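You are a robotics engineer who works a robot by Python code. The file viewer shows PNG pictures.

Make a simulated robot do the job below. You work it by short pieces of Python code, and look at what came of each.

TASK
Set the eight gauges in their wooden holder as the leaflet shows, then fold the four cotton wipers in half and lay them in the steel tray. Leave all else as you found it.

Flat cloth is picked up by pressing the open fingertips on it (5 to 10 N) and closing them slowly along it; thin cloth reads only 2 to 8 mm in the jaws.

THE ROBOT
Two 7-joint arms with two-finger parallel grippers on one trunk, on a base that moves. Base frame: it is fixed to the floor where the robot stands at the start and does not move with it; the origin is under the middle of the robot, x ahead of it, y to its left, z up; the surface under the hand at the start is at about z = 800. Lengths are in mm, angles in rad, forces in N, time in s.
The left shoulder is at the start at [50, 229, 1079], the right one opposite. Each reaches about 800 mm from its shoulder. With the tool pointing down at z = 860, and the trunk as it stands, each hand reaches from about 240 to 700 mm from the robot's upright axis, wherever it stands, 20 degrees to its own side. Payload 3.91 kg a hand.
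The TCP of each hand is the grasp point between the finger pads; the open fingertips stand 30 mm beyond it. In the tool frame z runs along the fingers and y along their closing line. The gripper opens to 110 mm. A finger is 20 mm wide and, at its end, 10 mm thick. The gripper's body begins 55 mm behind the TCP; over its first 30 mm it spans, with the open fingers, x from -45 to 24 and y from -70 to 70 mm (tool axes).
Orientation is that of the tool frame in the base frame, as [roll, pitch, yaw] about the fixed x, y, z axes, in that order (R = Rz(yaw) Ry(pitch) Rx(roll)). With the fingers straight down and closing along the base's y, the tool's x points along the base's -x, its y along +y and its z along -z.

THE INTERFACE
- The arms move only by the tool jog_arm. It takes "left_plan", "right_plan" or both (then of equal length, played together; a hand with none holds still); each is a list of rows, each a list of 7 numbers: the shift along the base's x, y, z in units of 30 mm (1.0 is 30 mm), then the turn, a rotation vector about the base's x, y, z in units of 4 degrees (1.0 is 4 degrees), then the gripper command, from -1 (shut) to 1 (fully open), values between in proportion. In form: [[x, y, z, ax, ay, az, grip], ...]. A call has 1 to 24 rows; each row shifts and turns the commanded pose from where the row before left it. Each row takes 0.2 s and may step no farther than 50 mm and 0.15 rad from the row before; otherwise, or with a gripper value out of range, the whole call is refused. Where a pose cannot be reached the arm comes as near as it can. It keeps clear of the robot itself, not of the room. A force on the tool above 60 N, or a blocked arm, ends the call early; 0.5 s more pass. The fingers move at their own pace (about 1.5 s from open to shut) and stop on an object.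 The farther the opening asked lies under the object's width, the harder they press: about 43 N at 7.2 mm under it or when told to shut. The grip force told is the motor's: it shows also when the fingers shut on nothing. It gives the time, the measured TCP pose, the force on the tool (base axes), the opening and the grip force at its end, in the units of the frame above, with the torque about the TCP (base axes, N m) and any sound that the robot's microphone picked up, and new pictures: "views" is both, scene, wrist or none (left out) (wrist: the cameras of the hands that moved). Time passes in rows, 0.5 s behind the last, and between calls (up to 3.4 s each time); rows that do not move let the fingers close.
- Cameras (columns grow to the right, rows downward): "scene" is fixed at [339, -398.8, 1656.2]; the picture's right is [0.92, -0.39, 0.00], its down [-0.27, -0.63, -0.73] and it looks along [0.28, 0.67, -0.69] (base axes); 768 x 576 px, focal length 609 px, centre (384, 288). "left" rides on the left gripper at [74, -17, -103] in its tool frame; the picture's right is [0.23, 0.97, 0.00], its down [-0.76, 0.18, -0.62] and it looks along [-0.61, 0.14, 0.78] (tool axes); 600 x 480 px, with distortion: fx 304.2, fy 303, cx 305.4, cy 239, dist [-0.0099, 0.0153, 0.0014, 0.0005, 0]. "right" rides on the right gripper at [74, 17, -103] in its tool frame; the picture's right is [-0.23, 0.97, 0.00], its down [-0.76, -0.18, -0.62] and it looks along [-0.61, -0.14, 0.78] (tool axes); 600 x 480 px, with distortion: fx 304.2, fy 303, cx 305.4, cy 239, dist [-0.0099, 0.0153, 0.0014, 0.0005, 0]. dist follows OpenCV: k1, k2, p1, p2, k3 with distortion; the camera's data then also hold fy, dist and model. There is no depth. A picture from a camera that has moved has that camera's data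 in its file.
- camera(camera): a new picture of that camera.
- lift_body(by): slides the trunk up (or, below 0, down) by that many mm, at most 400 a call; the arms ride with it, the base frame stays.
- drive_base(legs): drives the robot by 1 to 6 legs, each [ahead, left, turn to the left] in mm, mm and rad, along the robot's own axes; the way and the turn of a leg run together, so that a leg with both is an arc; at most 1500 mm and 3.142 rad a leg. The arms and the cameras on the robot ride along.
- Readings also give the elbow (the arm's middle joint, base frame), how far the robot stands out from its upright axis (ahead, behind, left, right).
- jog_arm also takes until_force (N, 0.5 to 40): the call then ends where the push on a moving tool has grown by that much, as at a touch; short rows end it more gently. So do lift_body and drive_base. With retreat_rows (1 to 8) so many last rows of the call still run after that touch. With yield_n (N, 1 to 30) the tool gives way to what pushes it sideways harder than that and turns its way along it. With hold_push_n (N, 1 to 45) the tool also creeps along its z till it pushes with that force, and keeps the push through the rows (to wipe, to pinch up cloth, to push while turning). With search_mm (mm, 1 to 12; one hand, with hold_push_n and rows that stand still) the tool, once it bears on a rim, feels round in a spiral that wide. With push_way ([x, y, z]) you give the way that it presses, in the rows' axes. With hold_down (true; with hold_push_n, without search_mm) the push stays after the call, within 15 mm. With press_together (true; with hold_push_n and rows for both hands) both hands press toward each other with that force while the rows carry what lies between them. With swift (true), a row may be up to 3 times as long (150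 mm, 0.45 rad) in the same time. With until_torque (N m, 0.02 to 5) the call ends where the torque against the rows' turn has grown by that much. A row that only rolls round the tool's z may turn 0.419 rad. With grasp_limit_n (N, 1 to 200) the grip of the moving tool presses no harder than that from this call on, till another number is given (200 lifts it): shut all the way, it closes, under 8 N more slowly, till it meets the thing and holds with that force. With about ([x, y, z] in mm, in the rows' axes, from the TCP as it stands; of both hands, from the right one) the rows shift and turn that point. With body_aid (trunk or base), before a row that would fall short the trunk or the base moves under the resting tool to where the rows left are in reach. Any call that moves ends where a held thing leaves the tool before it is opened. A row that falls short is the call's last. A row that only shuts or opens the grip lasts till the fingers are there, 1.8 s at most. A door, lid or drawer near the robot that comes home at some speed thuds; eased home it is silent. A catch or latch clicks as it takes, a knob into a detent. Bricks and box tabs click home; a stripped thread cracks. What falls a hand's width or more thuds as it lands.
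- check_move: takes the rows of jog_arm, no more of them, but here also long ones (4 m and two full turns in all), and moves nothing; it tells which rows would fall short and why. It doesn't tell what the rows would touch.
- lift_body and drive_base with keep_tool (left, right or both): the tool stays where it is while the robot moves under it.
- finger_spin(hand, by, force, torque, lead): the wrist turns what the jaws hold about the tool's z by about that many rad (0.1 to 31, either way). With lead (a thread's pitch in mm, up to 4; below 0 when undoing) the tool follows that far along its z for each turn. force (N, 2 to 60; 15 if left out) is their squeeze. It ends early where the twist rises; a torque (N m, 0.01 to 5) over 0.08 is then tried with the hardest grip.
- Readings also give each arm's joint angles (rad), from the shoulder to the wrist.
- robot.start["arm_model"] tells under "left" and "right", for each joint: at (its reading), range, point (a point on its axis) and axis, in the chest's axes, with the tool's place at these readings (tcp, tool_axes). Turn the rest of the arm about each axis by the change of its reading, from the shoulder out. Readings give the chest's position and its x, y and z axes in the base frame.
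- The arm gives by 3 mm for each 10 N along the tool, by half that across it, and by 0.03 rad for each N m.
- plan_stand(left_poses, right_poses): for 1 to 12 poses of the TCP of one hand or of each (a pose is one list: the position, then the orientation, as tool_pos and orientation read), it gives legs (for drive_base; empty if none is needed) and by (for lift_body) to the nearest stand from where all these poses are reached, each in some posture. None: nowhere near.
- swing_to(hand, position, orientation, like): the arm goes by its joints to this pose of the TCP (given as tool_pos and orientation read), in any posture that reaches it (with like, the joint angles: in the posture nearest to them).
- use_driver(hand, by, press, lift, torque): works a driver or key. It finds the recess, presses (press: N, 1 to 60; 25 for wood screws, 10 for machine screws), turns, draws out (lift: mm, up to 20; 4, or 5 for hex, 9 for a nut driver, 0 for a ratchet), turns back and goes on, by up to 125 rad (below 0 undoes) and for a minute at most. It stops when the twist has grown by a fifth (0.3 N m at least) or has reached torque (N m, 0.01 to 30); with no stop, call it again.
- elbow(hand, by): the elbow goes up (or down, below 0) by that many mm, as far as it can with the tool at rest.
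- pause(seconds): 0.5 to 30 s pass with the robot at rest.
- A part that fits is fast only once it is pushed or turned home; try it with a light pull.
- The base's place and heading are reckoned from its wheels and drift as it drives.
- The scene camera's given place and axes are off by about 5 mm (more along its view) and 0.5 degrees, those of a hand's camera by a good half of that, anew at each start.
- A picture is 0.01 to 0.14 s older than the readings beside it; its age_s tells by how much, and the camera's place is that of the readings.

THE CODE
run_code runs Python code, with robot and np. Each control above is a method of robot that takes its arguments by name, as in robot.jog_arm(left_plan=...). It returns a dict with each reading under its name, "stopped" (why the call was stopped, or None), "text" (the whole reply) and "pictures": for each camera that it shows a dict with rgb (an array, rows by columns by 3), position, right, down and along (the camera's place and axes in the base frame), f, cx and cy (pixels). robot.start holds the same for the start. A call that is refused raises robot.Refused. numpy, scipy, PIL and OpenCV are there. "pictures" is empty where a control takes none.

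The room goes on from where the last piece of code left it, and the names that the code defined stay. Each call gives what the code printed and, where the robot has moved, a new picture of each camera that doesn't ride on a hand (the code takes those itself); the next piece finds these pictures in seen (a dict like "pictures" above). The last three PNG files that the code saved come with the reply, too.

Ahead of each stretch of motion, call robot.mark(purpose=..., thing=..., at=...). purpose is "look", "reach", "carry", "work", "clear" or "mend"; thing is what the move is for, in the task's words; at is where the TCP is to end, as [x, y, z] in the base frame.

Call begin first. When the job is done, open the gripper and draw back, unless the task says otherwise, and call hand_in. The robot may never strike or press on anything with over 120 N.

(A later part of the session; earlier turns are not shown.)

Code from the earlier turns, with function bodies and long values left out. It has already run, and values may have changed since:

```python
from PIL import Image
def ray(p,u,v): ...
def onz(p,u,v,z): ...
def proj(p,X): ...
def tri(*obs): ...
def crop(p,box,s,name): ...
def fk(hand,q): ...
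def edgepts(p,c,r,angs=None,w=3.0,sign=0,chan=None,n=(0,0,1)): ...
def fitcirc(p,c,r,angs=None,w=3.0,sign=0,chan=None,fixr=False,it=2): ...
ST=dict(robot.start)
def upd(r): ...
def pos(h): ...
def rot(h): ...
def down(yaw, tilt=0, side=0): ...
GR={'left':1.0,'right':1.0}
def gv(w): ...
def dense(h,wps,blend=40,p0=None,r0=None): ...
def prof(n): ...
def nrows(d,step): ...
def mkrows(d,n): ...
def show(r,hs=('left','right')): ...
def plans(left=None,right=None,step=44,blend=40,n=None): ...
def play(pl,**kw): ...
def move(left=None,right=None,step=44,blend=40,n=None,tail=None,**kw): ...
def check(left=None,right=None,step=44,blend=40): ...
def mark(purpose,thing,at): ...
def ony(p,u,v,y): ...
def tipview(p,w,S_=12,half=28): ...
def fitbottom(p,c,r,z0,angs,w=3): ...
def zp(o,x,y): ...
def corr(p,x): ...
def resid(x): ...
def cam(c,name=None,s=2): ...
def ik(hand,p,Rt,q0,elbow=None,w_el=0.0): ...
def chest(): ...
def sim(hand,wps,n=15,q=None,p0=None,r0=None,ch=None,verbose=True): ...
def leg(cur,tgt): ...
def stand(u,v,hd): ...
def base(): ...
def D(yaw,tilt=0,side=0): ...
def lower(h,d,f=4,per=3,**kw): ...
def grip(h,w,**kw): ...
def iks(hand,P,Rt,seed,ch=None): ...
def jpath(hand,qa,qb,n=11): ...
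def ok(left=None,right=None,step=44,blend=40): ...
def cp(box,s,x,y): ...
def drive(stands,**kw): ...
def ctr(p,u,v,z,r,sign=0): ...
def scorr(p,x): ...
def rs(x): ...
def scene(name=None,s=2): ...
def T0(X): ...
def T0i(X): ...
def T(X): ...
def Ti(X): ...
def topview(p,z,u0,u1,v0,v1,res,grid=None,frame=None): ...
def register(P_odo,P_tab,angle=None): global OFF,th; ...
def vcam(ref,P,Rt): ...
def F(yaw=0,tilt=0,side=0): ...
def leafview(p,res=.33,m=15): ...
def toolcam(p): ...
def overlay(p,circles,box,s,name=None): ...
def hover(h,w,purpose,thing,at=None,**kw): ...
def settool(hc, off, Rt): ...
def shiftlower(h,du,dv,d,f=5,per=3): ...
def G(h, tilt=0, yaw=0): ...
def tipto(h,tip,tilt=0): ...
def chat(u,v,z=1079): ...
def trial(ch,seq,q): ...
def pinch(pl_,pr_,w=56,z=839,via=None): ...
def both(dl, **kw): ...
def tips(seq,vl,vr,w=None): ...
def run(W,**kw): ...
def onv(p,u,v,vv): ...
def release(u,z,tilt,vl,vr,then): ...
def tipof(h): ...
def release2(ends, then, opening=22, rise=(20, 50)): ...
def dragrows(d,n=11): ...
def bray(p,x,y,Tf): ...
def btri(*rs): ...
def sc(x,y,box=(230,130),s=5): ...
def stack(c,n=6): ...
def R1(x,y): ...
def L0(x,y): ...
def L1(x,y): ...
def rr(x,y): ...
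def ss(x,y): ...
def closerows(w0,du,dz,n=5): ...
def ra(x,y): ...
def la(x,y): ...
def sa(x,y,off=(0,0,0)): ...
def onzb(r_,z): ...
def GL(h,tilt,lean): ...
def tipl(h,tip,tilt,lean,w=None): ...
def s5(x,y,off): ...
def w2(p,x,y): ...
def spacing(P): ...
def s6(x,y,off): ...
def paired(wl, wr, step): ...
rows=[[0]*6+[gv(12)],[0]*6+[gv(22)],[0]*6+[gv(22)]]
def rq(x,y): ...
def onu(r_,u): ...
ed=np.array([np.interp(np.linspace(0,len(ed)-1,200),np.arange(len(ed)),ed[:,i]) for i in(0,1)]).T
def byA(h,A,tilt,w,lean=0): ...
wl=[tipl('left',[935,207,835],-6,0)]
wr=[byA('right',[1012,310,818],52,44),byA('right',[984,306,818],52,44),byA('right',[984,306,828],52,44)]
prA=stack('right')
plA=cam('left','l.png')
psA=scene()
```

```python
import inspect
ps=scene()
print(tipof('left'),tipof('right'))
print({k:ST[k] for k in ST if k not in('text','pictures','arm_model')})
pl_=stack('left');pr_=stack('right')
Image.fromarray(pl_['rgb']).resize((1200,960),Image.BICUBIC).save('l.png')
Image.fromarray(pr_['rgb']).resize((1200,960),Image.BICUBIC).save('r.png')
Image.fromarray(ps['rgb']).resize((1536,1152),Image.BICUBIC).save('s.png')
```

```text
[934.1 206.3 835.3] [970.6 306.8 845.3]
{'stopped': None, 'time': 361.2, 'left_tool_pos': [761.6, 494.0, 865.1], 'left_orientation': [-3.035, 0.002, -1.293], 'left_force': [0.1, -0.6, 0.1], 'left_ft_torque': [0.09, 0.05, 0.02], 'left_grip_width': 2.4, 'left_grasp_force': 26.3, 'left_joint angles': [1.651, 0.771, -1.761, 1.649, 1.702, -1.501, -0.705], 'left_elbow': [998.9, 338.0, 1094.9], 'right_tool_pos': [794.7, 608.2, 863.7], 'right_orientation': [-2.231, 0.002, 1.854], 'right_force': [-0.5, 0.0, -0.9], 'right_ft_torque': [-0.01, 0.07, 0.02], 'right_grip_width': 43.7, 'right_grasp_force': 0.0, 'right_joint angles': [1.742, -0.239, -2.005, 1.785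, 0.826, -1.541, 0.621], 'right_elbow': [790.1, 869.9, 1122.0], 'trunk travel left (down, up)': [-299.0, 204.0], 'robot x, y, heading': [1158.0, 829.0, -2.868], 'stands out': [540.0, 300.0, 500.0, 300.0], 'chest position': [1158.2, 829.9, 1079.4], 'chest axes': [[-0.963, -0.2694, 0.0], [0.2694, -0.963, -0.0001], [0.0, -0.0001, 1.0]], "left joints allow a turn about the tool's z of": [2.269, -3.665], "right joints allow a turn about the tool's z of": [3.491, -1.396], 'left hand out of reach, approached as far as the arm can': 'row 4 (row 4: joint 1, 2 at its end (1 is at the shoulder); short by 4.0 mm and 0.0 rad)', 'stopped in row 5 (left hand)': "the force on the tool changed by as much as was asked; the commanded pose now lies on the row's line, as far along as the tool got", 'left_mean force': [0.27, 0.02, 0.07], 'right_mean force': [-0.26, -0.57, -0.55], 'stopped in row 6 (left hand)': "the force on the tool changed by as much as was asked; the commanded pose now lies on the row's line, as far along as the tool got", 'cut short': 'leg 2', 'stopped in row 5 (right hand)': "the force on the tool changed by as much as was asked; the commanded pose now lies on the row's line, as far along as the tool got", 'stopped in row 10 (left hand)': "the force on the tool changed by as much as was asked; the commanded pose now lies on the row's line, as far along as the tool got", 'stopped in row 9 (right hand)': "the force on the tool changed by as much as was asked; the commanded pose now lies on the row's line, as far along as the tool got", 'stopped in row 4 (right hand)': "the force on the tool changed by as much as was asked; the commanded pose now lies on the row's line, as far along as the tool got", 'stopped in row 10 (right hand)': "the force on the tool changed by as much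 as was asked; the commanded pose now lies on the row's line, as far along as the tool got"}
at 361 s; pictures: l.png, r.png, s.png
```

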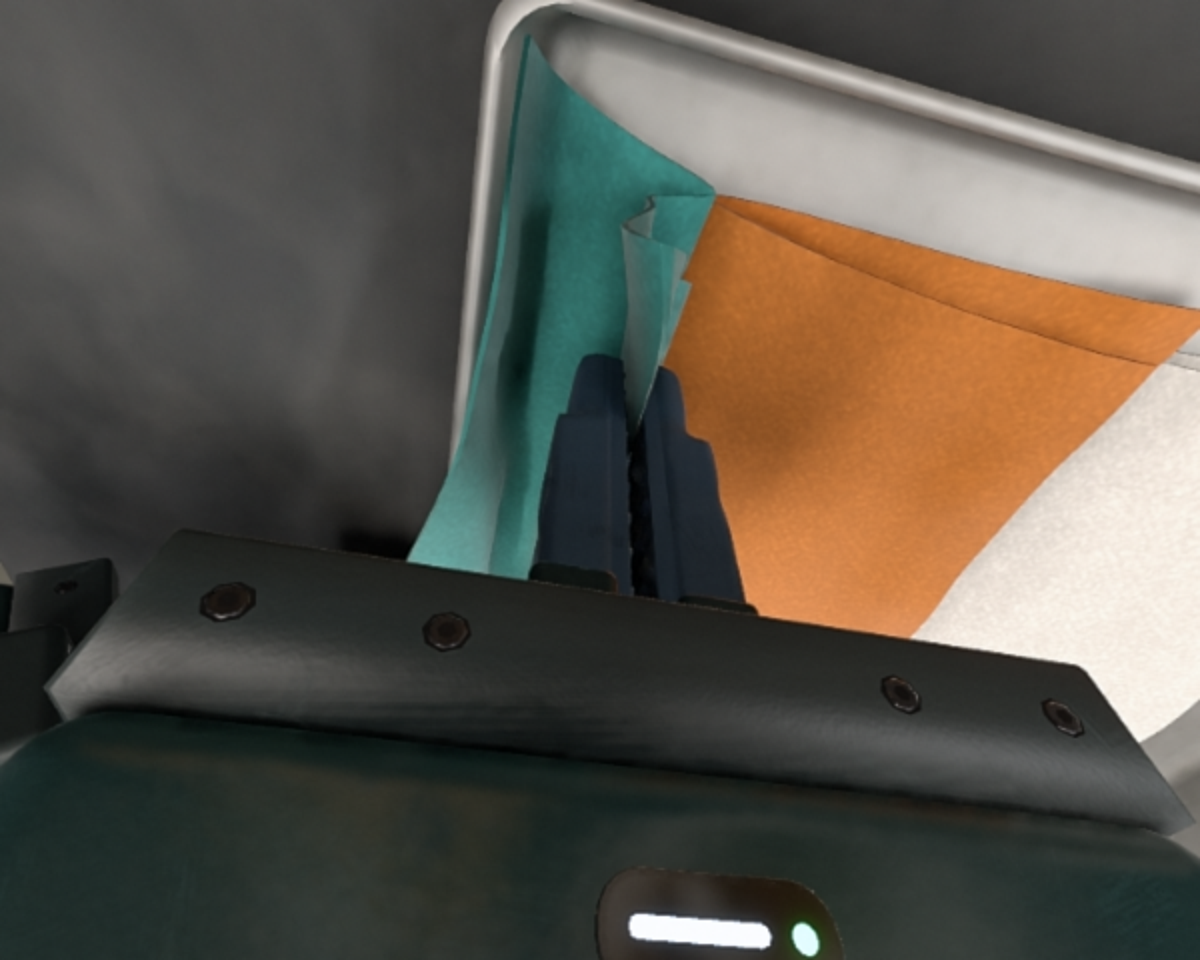

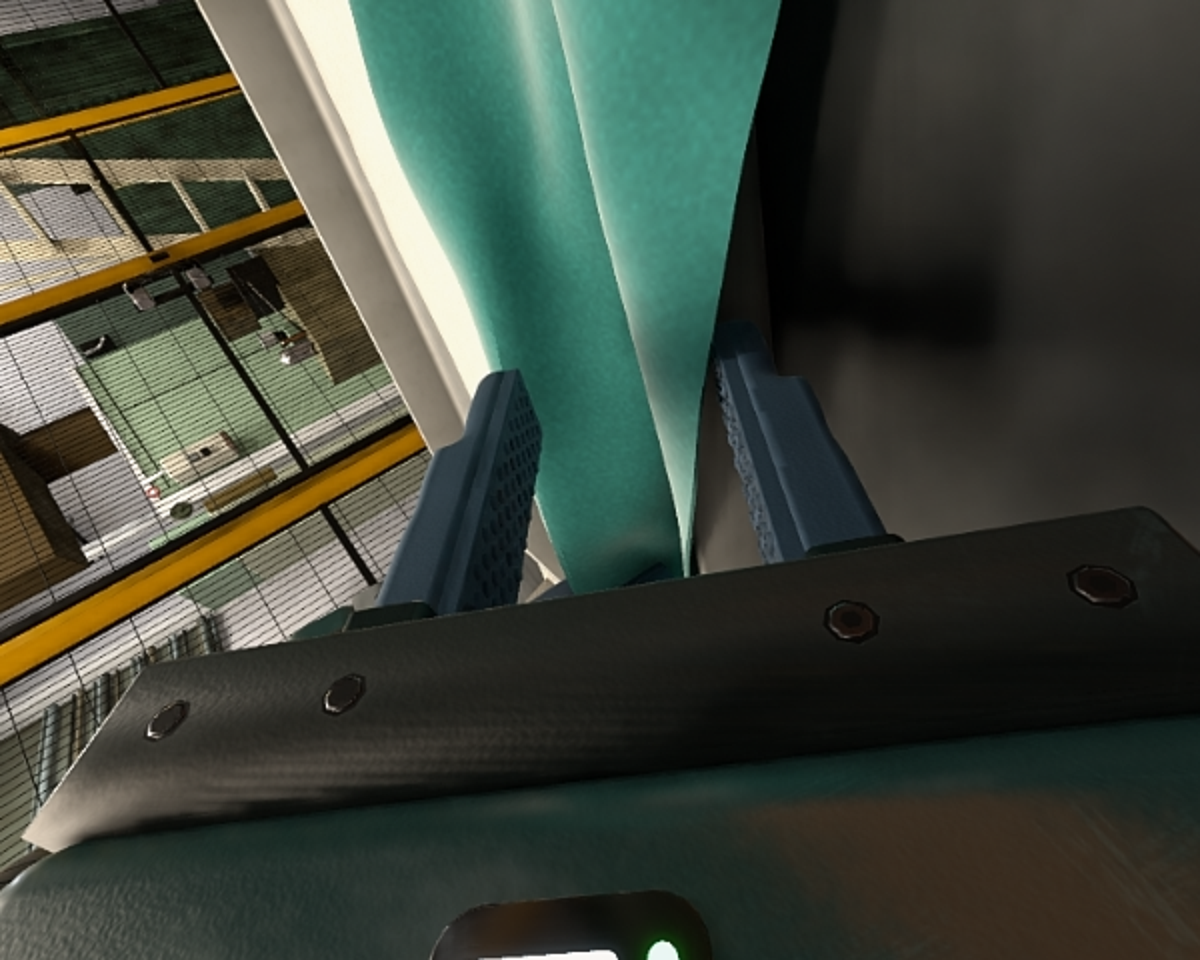

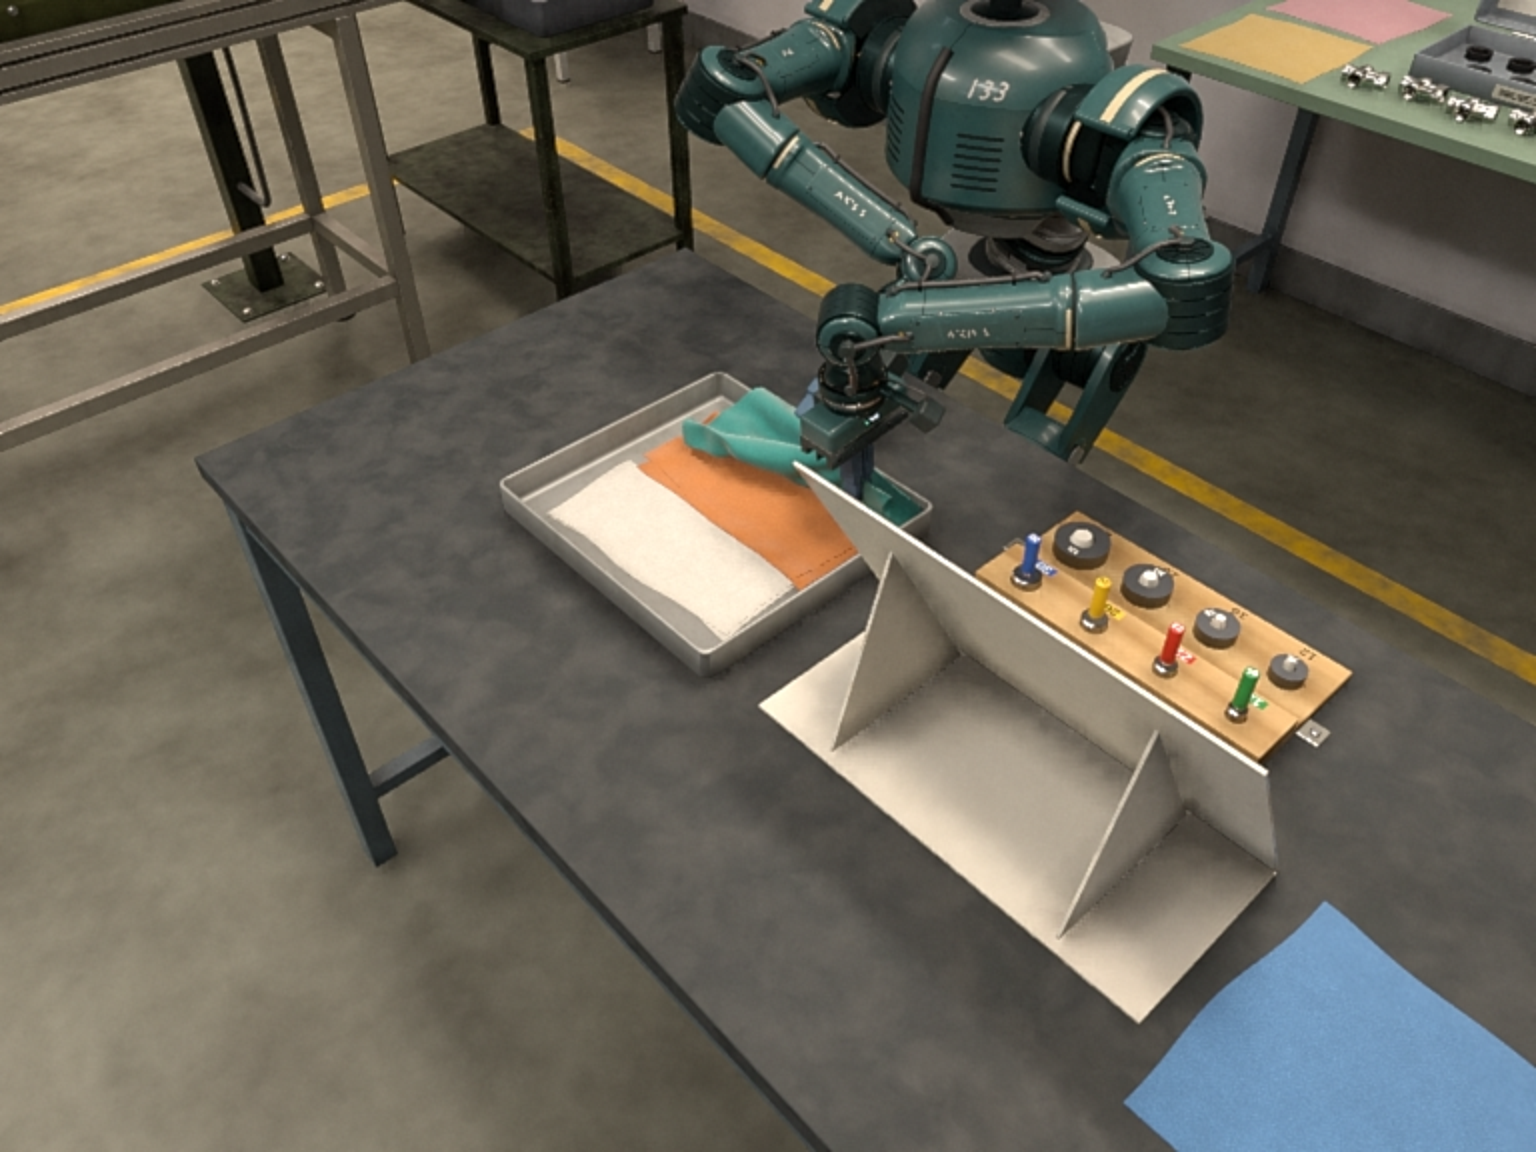

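```python
wr=[byA('right',[980,306,827],52,44),byA('right',[980.5,308,832],52,44),byA('right',[981,318,836],52,44)]
mark('mend','teal wiper: hook its hem with the lower finger',wr[-1][0])
if ok(None,wr):
    r=move(None,wr,step=6,blend=4)
print(tipof('right'))
pr_=stack('right');Image.fromarray(pr_['rgb']).resize((1200,960),Image.BICUBIC).save('r.png')
pl_=stack('left');Image.fromarray(pl_['rgb']).resize((1200,960),Image.BICUBIC).save('l.png')
```

```text
t 362.9 stopped: None
  right [788.5 618.  871.8] T [991.  318.  871.8] yaw/tilt/side [-73.8  -0.2 -51.9] F [-0.5, -0.1, -0.6] w 43.7 gf 0.1 q [1.76, -0.2, -1.99, 1.82, 0.83, -1.54, 0.61] elb [784.0, 881.1, 1129.0]
  base [1158.0, 829.0, -2.868] chest z 1079.4 | right joints allow a turn about the tool's z of: [3.491, -1.745]
[967.4 318.  853.3]
at 363 s; pictures: scene, r.png, l.png
```

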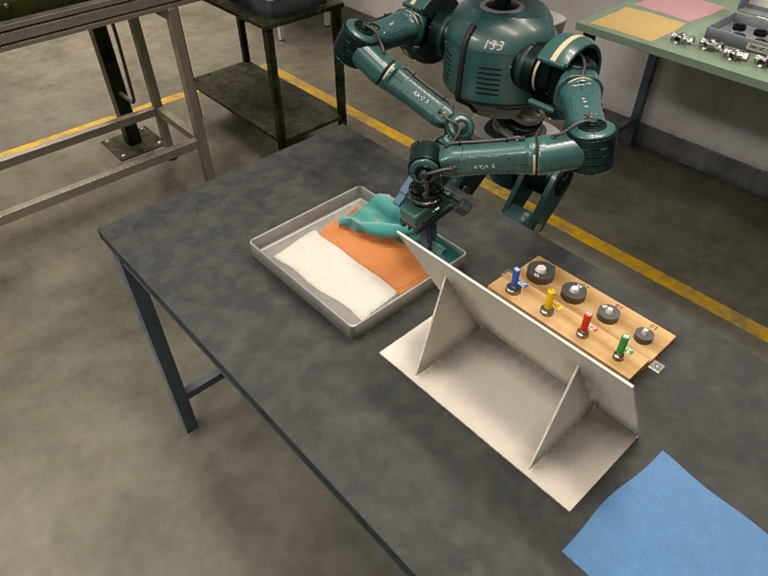

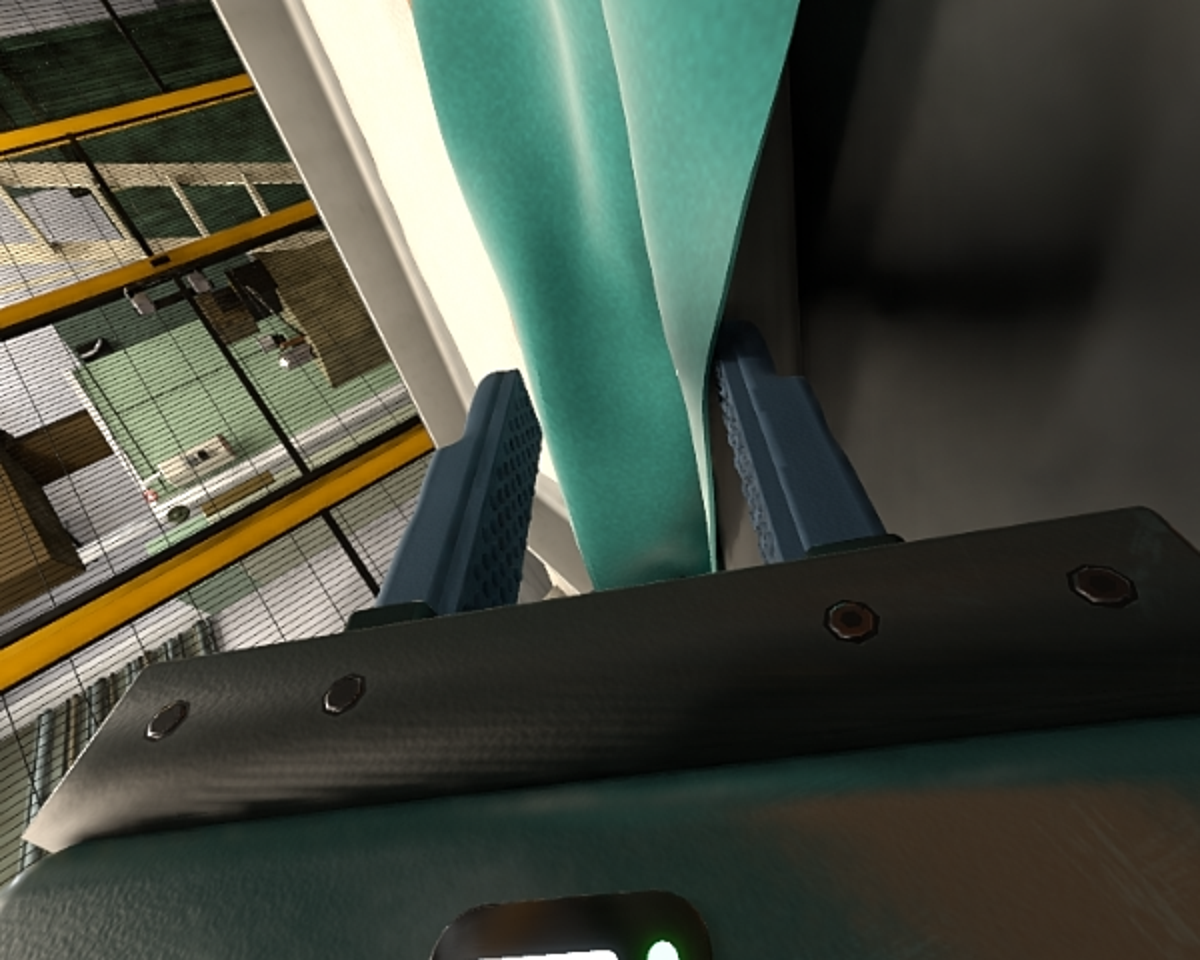

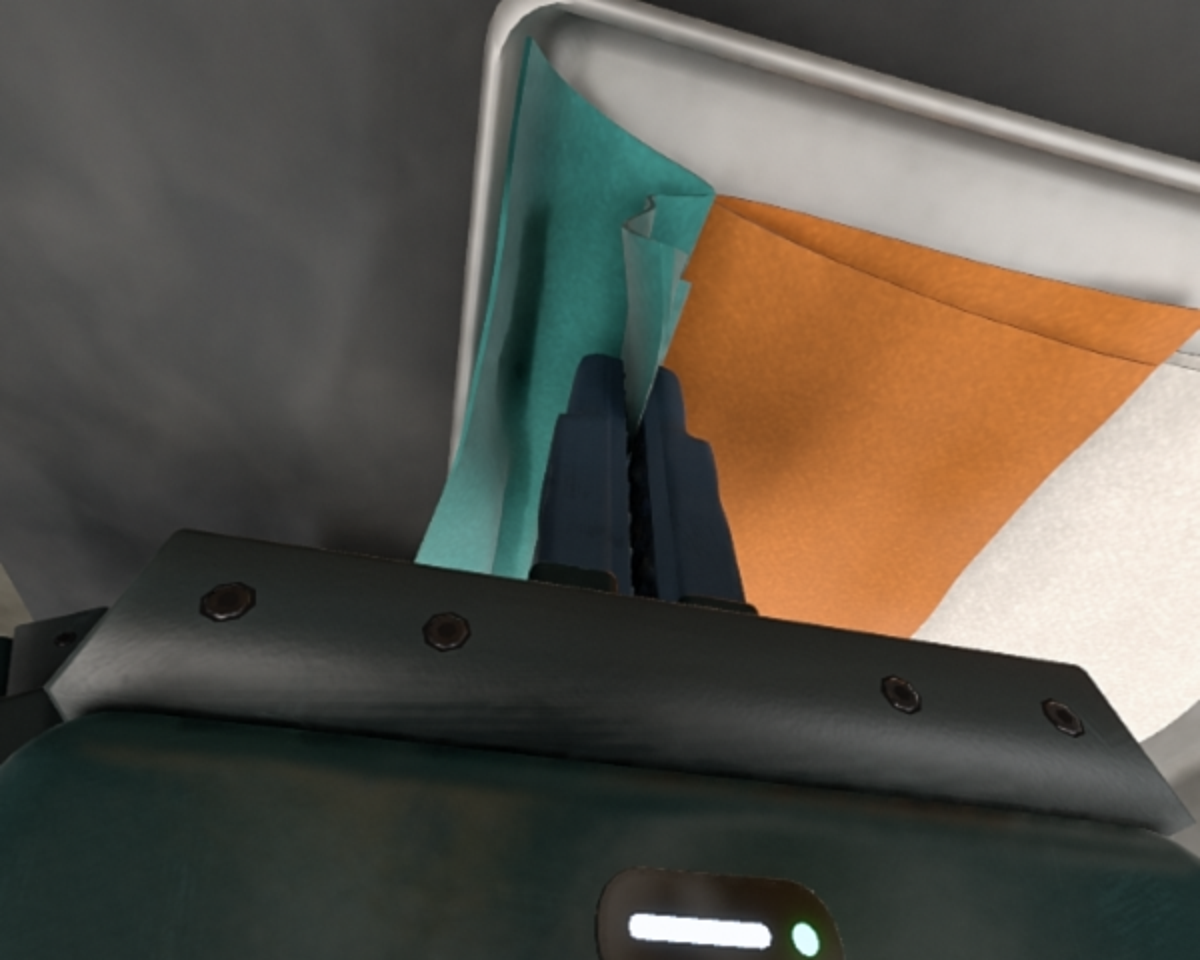

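```python
import cv2
from PIL import ImageDraw
def prj(p,Xb):
    X=Ti(Xb)-np.array(p['position']);x=X@np.array(p['right']);y=X@np.array(p['down']);z=X@np.array(p['along'])
    return np.array([p['cx']+p['f']*x/z,p['cy']+p.get('fy',p['f'])*y/z])
im=Image.fromarray(pr_['rgb']).crop((260,0,460,300)).resize((800,1200),Image.BICUBIC)
im=im.point(lambda x:int(255*(x/255)**0.65))
d=ImageDraw.Draw(im)
for v in range(280,380,10):
    for (u,z,c) in((974,843,'red'),(977,840,'yellow'),(974,803,'cyan')):
        q=(prj(pr_,[u,v,z])+0.5-[260,0])*4
        d.ellipse([q[0]-2,q[1]-2,q[0]+2,q[1]+2],fill=c)
        if c=='red': d.text((q[0]-30,q[1]),str(v),fill=c)
for v in(308,328):
    q=(prj(pr_,[981,v,836])+0.5-[260,0])*4;d.ellipse([q[0]-3,q[1]-3,q[0]+3,q[1]+3],fill='magenta')
im.save('z.png')
print(T(pr_['position']))
```

```text
[1076.7  389.5  920.9]
at 363 s; pictures: z.png
```

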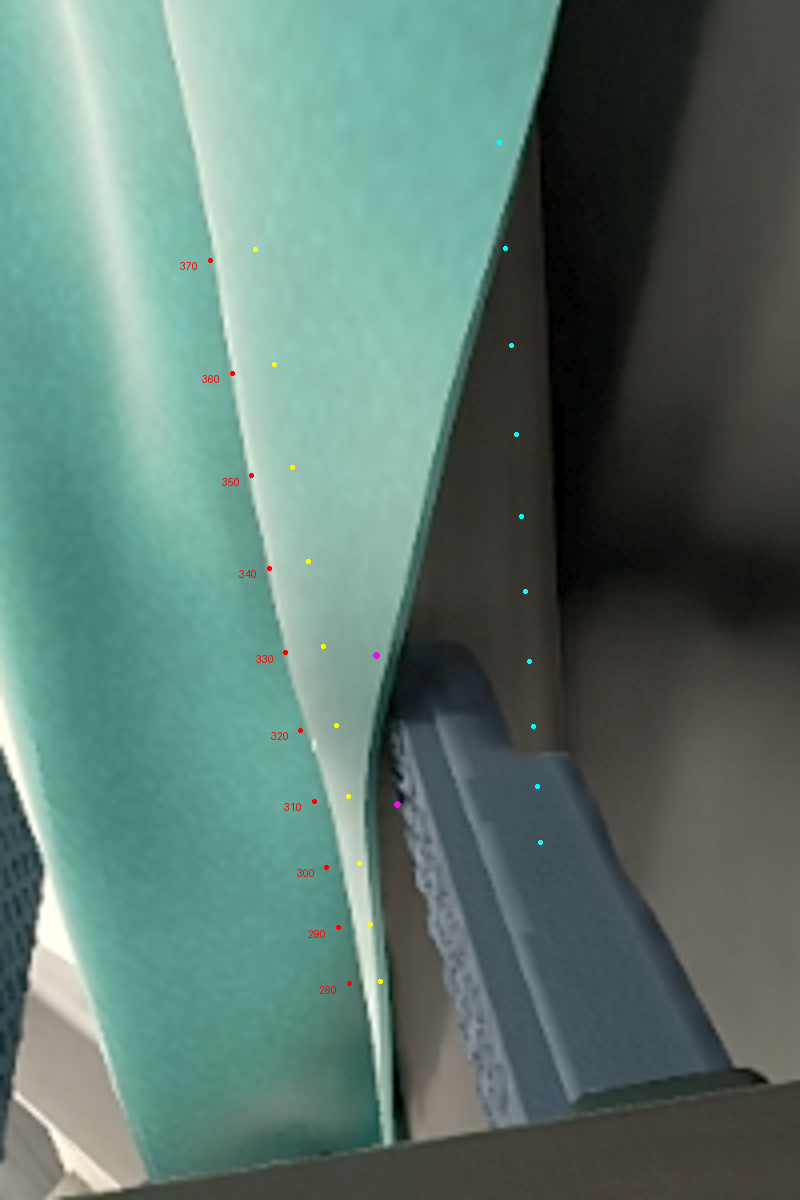

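```python
wr=[byA('right',[981,352,836],52,44)]
mark('mend','teal wiper: slide along under its hem',wr[-1][0])
if ok(None,wr):
    r=move(None,wr,step=8,blend=4)
print(tipof('right'))
pr_=stack('right');Image.fromarray(pr_['rgb']).resize((1200,960),Image.BICUBIC).save('r.png')
```

```text
t 364.5 stopped: None
  right [779.3 650.  872. ] T [991.  351.3 872. ] yaw/tilt/side [-74.1   0.5 -51.9] F [-0.5, -0.1, -0.9] w 43.7 gf 0.0 q [1.79, -0.11, -2.02, 1.94, 0.81, -1.53, 0.65] elb [772.8, 906.1, 1137.0]
  base [1158.0, 829.0, -2.868] chest z 1078.2 | right joints allow a turn about the tool's z of: [3.665, -1.92]
[967.4 351.2 853.5]
at 365 s; pictures: scene, r.png
```

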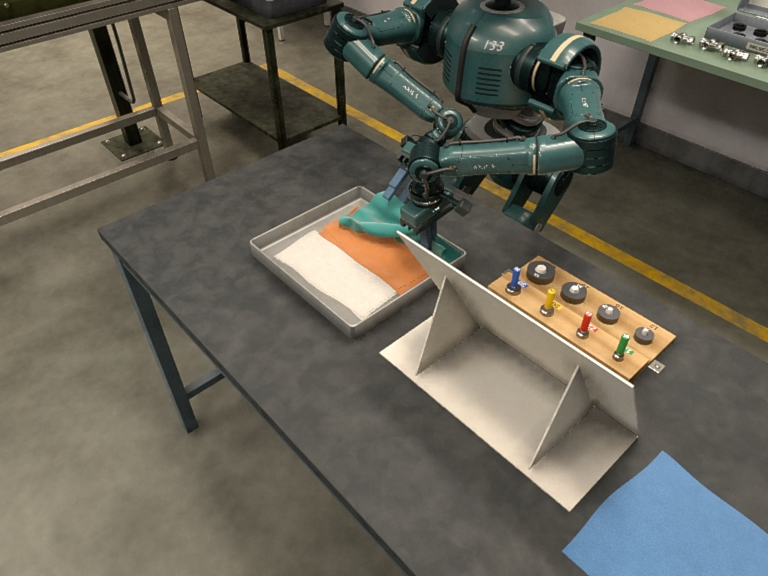

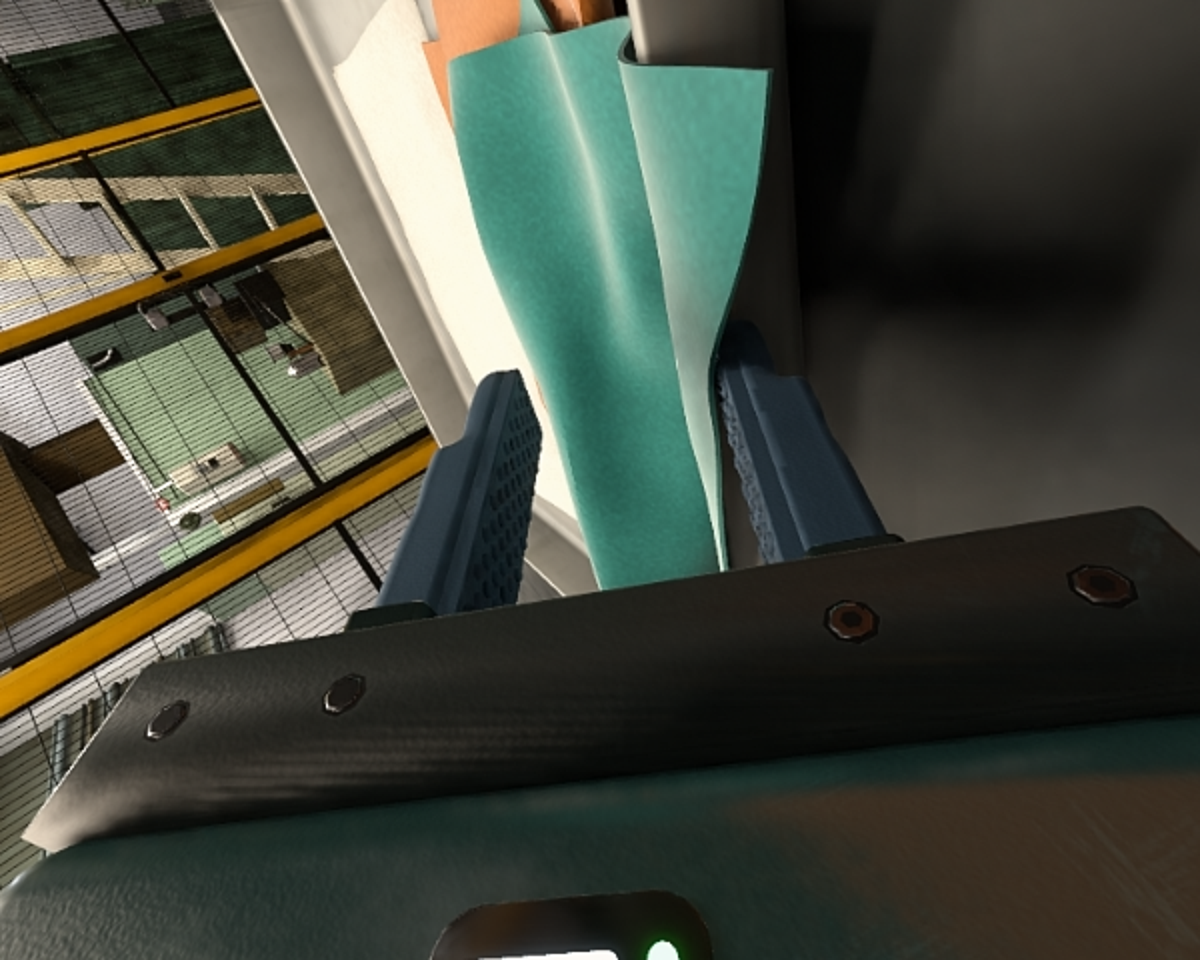

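```python
e1=onzb(w2(pr_,622,60),844);e2=onu(w2(pr_,770,70),981);print(e1,e2,onu(w2(pr_,770,70),990))
vg=min(e1[1],e2[1])-20;print(vg)
wr=[byA('right',[981,vg,836],52,44)]
mark('mend','teal wiper: slide along under its hem to the corner',wr[-1][0])
if 380<vg<410 and ok(None,wr):
    r=move(None,wr,step=8,blend=4)
print(tipof('right'))
pr_=stack('right');Image.fromarray(pr_['rgb']).resize((1200,960),Image.BICUBIC).save('r.png')
```

```text
[978.8 414.3 844. ] [981. 404. 810.] [990. 406. 821.]
384.0
t 366.0 stopped: None
  right [770.4 681.1 871.8] T [991.  383.7 871.8] yaw/tilt/side [-74.2  -0.2 -52. ] F [-0.5, 0.0, -0.4] w 43.7 gf 0.1 q [1.81, -0.02, -2.05, 2.04, 0.78, -1.54, 0.67] elb [763.1, 932.1, 1142.0]
  base [1158.0, 829.0, -2.868] chest z 1078.2 | right joints allow a turn about the tool's z of: [3.665, -2.094]
[967.4 383.8 853.3]
at 366 s; pictures: scene, r.png
```

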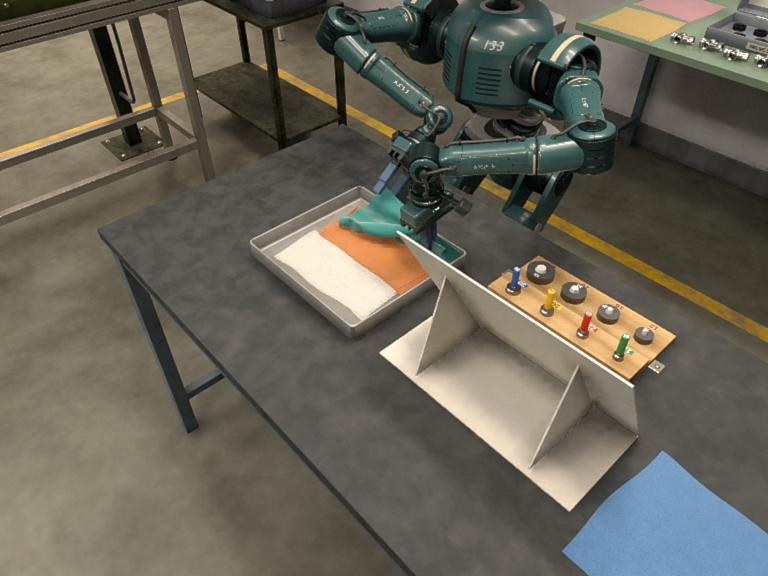

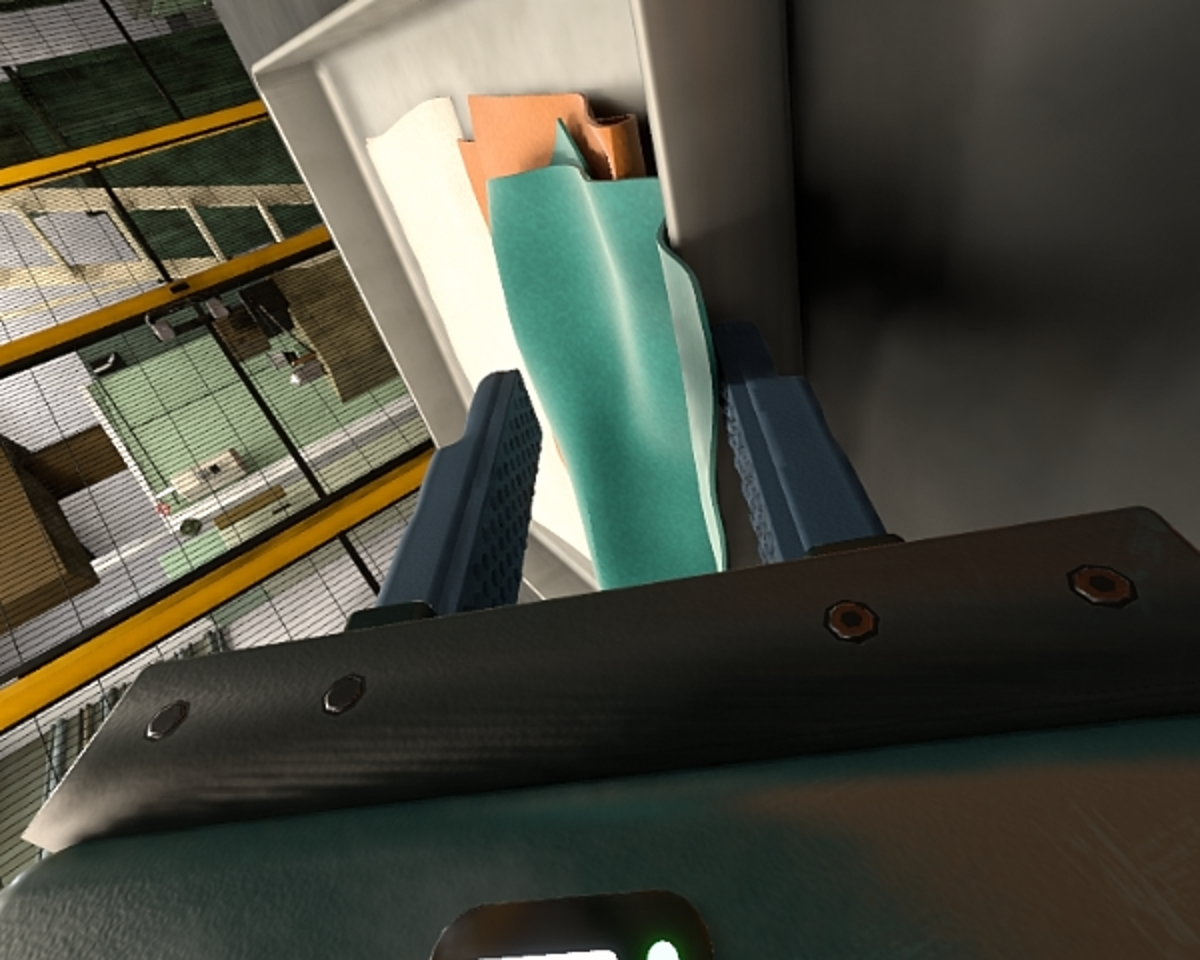

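```python
def shutA(h,A0,A1,tilt,w0,n=6,tail=3,lean=0):
    rows=[];p=pos(h).copy()
    for k in range(1,n+1):
        f=k/n;w=w0*(1-f);A=np.array(A0)+(np.array(A1)-np.array(A0))*min(1,1.5*f)
        q=byA(h,A,tilt,max(w,1),lean)[0];rows.append([*((q-p)/30),0,0,0,gv(w)]);p=q
    return rows+[[0]*6+[-1]]*tail
rows=shutA('right',[981,384,836],[980.5,388,841.5],52,44)
mark('mend','teal wiper: grip its hem by the right corner',byA('right',[980.5,388,841.5],52,1)[0])
r=play({'right_plan':rows})
print(tipof('right'))
pr_=stack('right');Image.fromarray(pr_['rgb']).resize((1200,960),Image.BICUBIC).save('r.png')
pl_=stack('left');Image.fromarray(pl_['rgb']).resize((1200,960),Image.BICUBIC).save('l.png')
ps=scene();crop(ps,(300,130,500,300),5,'s.png')
```

```text
t 368.1 stopped: None
  right [781.1 689.3 860.8] T [1003.6  388.6  860.8] yaw/tilt/side [-74.2  -0.2 -52.5] F [-2.3, -0.3, 1.9] w 1.9 gf 26.0 q [1.79, -0.04, -2.09, 2.07, 0.75, -1.57, 0.73] elb [764.1, 925.9, 1137.9]
  base [1158.0, 829.0, -2.868] chest z 1079.4 | right joints allow a turn about the tool's z of: [3.665, -1.92]
[979.8 388.7 842.5]
at 368 s; pictures: scene, r.png, l.png, s.png
```

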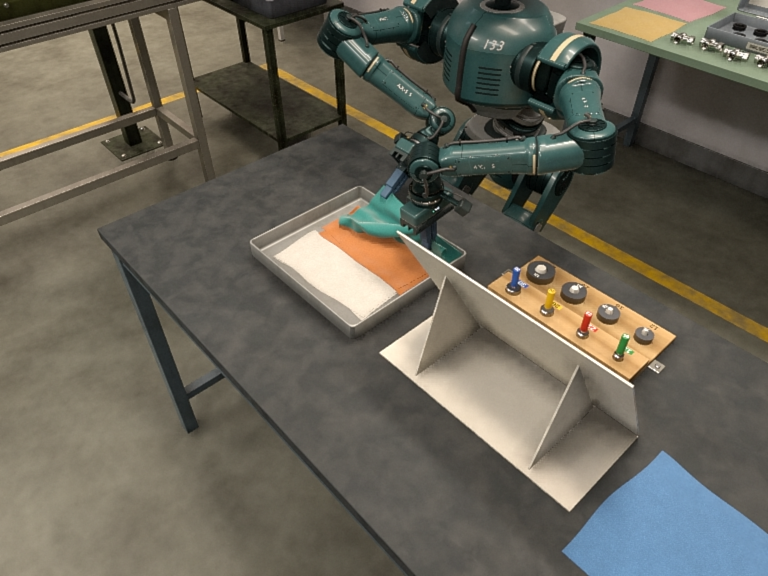

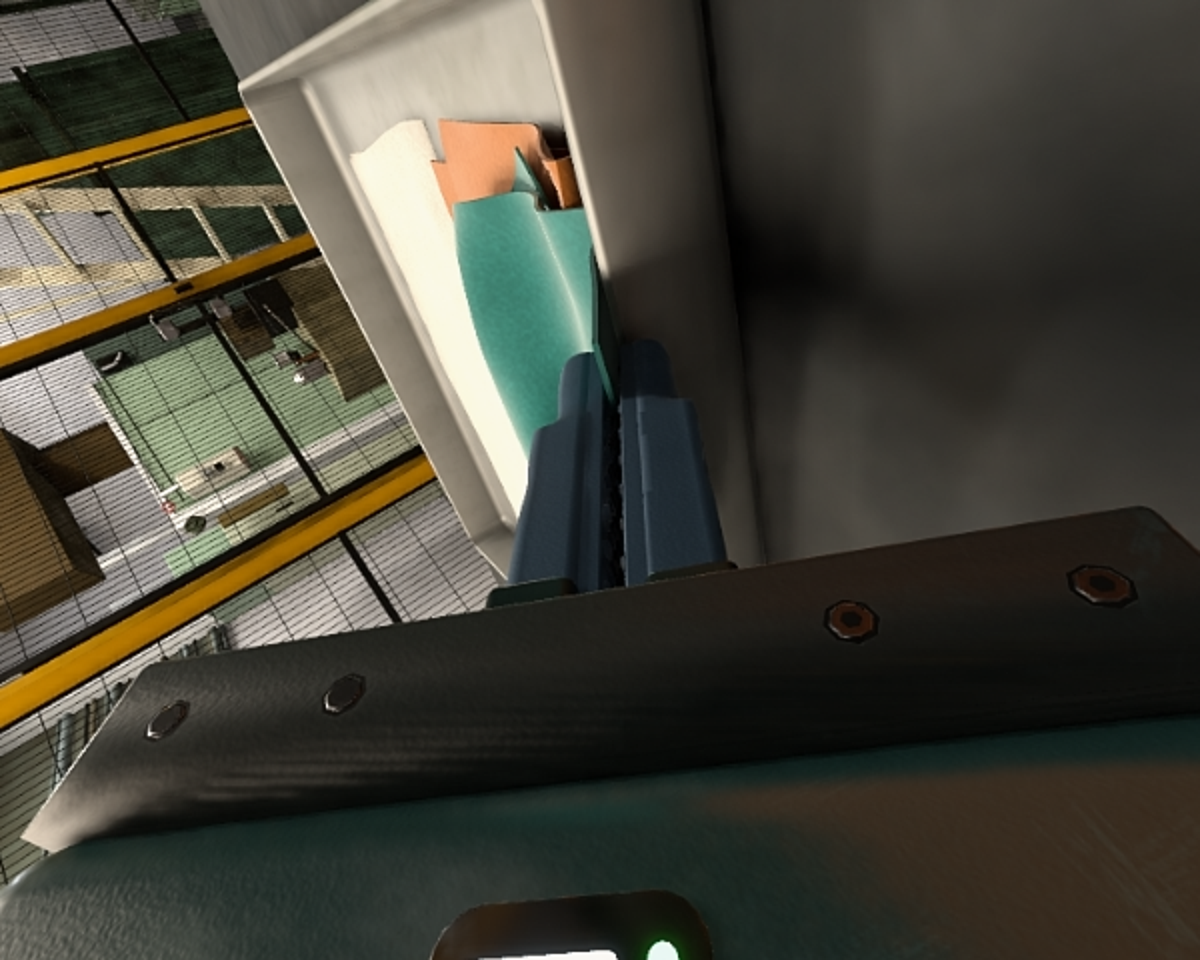

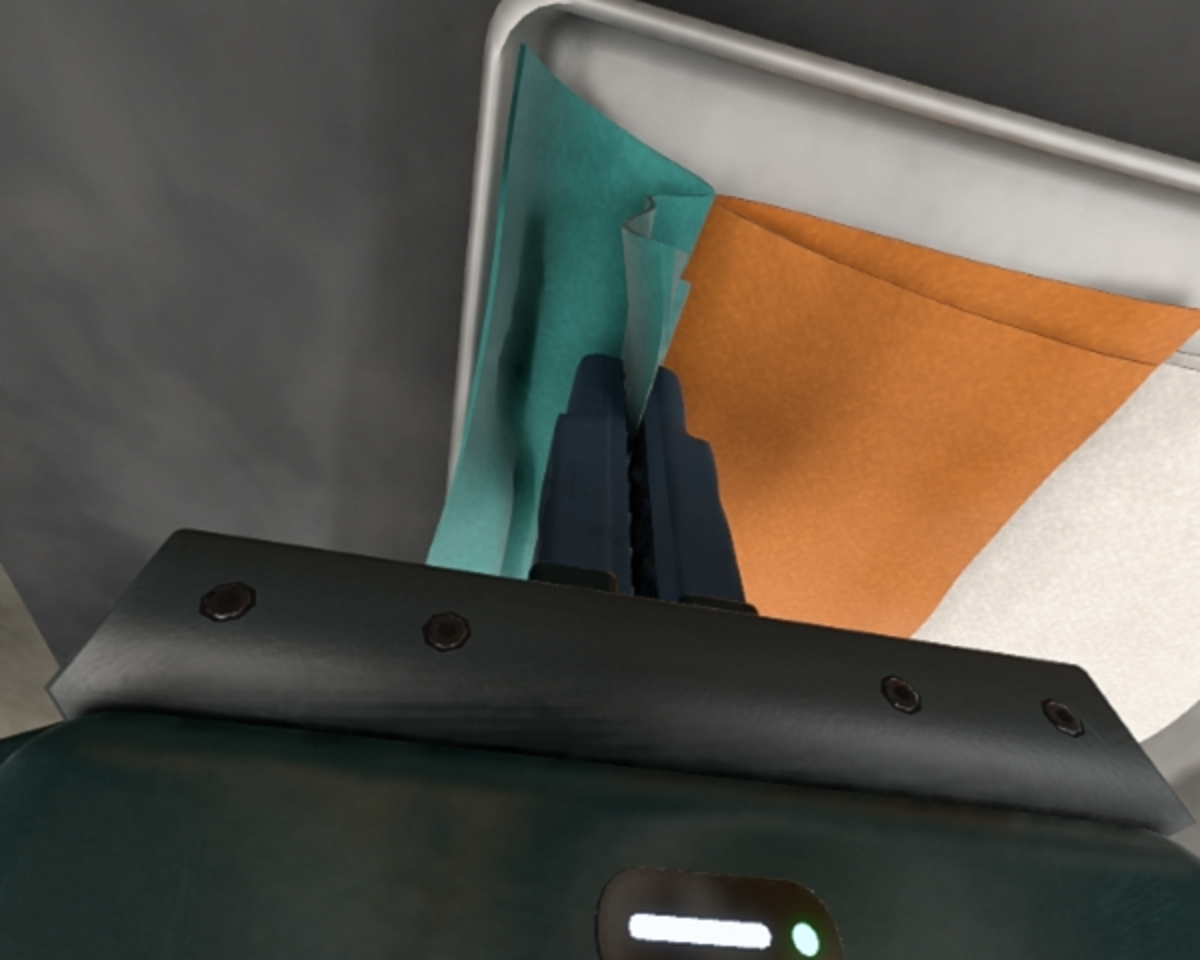

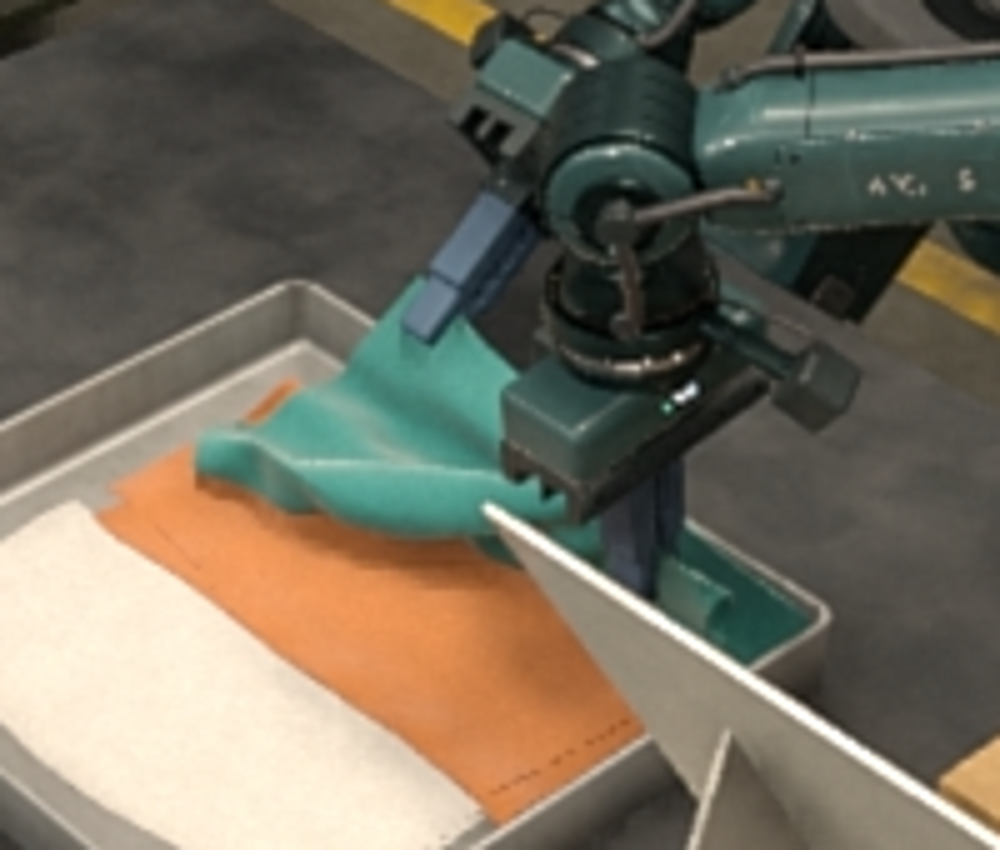

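```python
wl=[tipl('left',[922,207,836],-4,0),tipl('left',[905,207,832],-2,0),tipl('left',[897,207,829],0,0)]
wr=[tipl('right',[981,389,852],48,0),tipl('right',[968,390,858],34,0),tipl('right',[956,391,855],20,0)]
P=paired(wl,wr,14)
P['left_plan']+=[[0,0,2/30,0,0,0,gv(x)] for x in(12,22,22)]
P['right_plan']+=[[0]*6+[-1]]*3
sv=dict(GR);GR['left']=gv(22)
wl2=[tipl('left',[900,212,868],3,0,24),tipl('left',[930,240,892],12,0,30),tipl('left',[950,262,895],18,0,30)]
D=dense('left',wl2,25,wl[-1][0]+[0,0,6],wl[-1][1]);GR.update(sv)
n=nrows(D,26);P['left_plan']+=mkrows(D,n);P['right_plan']+=[[0]*6+[-1]]*n
print(len(P['left_plan']))
t=robot.check_move(**{h:[[float(x) for x in row] for row in v] for h,v in P.items()})['text'];print(t)
mark('mend','teal wiper: let go of the middle, go to its hem',wl2[-1][0])
if 'every row' in t:
    r=play(P)
    print(tipof('left'),tipof('right'))
    pr_=stack('right');Image.fromarray(pr_['rgb']).resize((1200,960),Image.BICUBIC).save('r.png')
    pl_=stack('left');Image.fromarray(pl_['rgb']).resize((1200,960),Image.BICUBIC).save('l.png')
    ps=scene();crop(ps,(300,130,500,300),5,'s.png')
```

```text
17
every row is in reach
t 372.0 stopped: None
  left [773.  555.8 923.6] T [958.9 262.5 923.6] yaw/tilt/side [106.   -0.   18.1] F [0.1, -0.5, -0.2] w 30.2 gf 0.1 q [1.79, 0.8, -1.74, 2.08, 1.4, -1.4, -0.27] elb [1011.8, 334.1, 1125.9]
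  right [744.5 680.9 883.7] T [966.1 390.6 883.7] yaw/tilt/side [-73.7   0.1 -19.7] F [-0.1, -0.1, -0.4] w 1.9 gf 26.1 q [1.8, 0.16, -1.85, 1.78, 1.39, -1.3, 0.08] elb [748.9, 983.1, 1142.0]
  base [1158.0, 829.0, -2.868] chest z 1079.1 | left joints allow a turn about the tool's z of: [2.618, -2.443] / right joints allow a turn about the tool's z of: [2.967, -2.967]
[949.6 262.5 895.1] [956.  390.5 855.5]
at 372 s; pictures: scene, r.png, l.png, s.png
```

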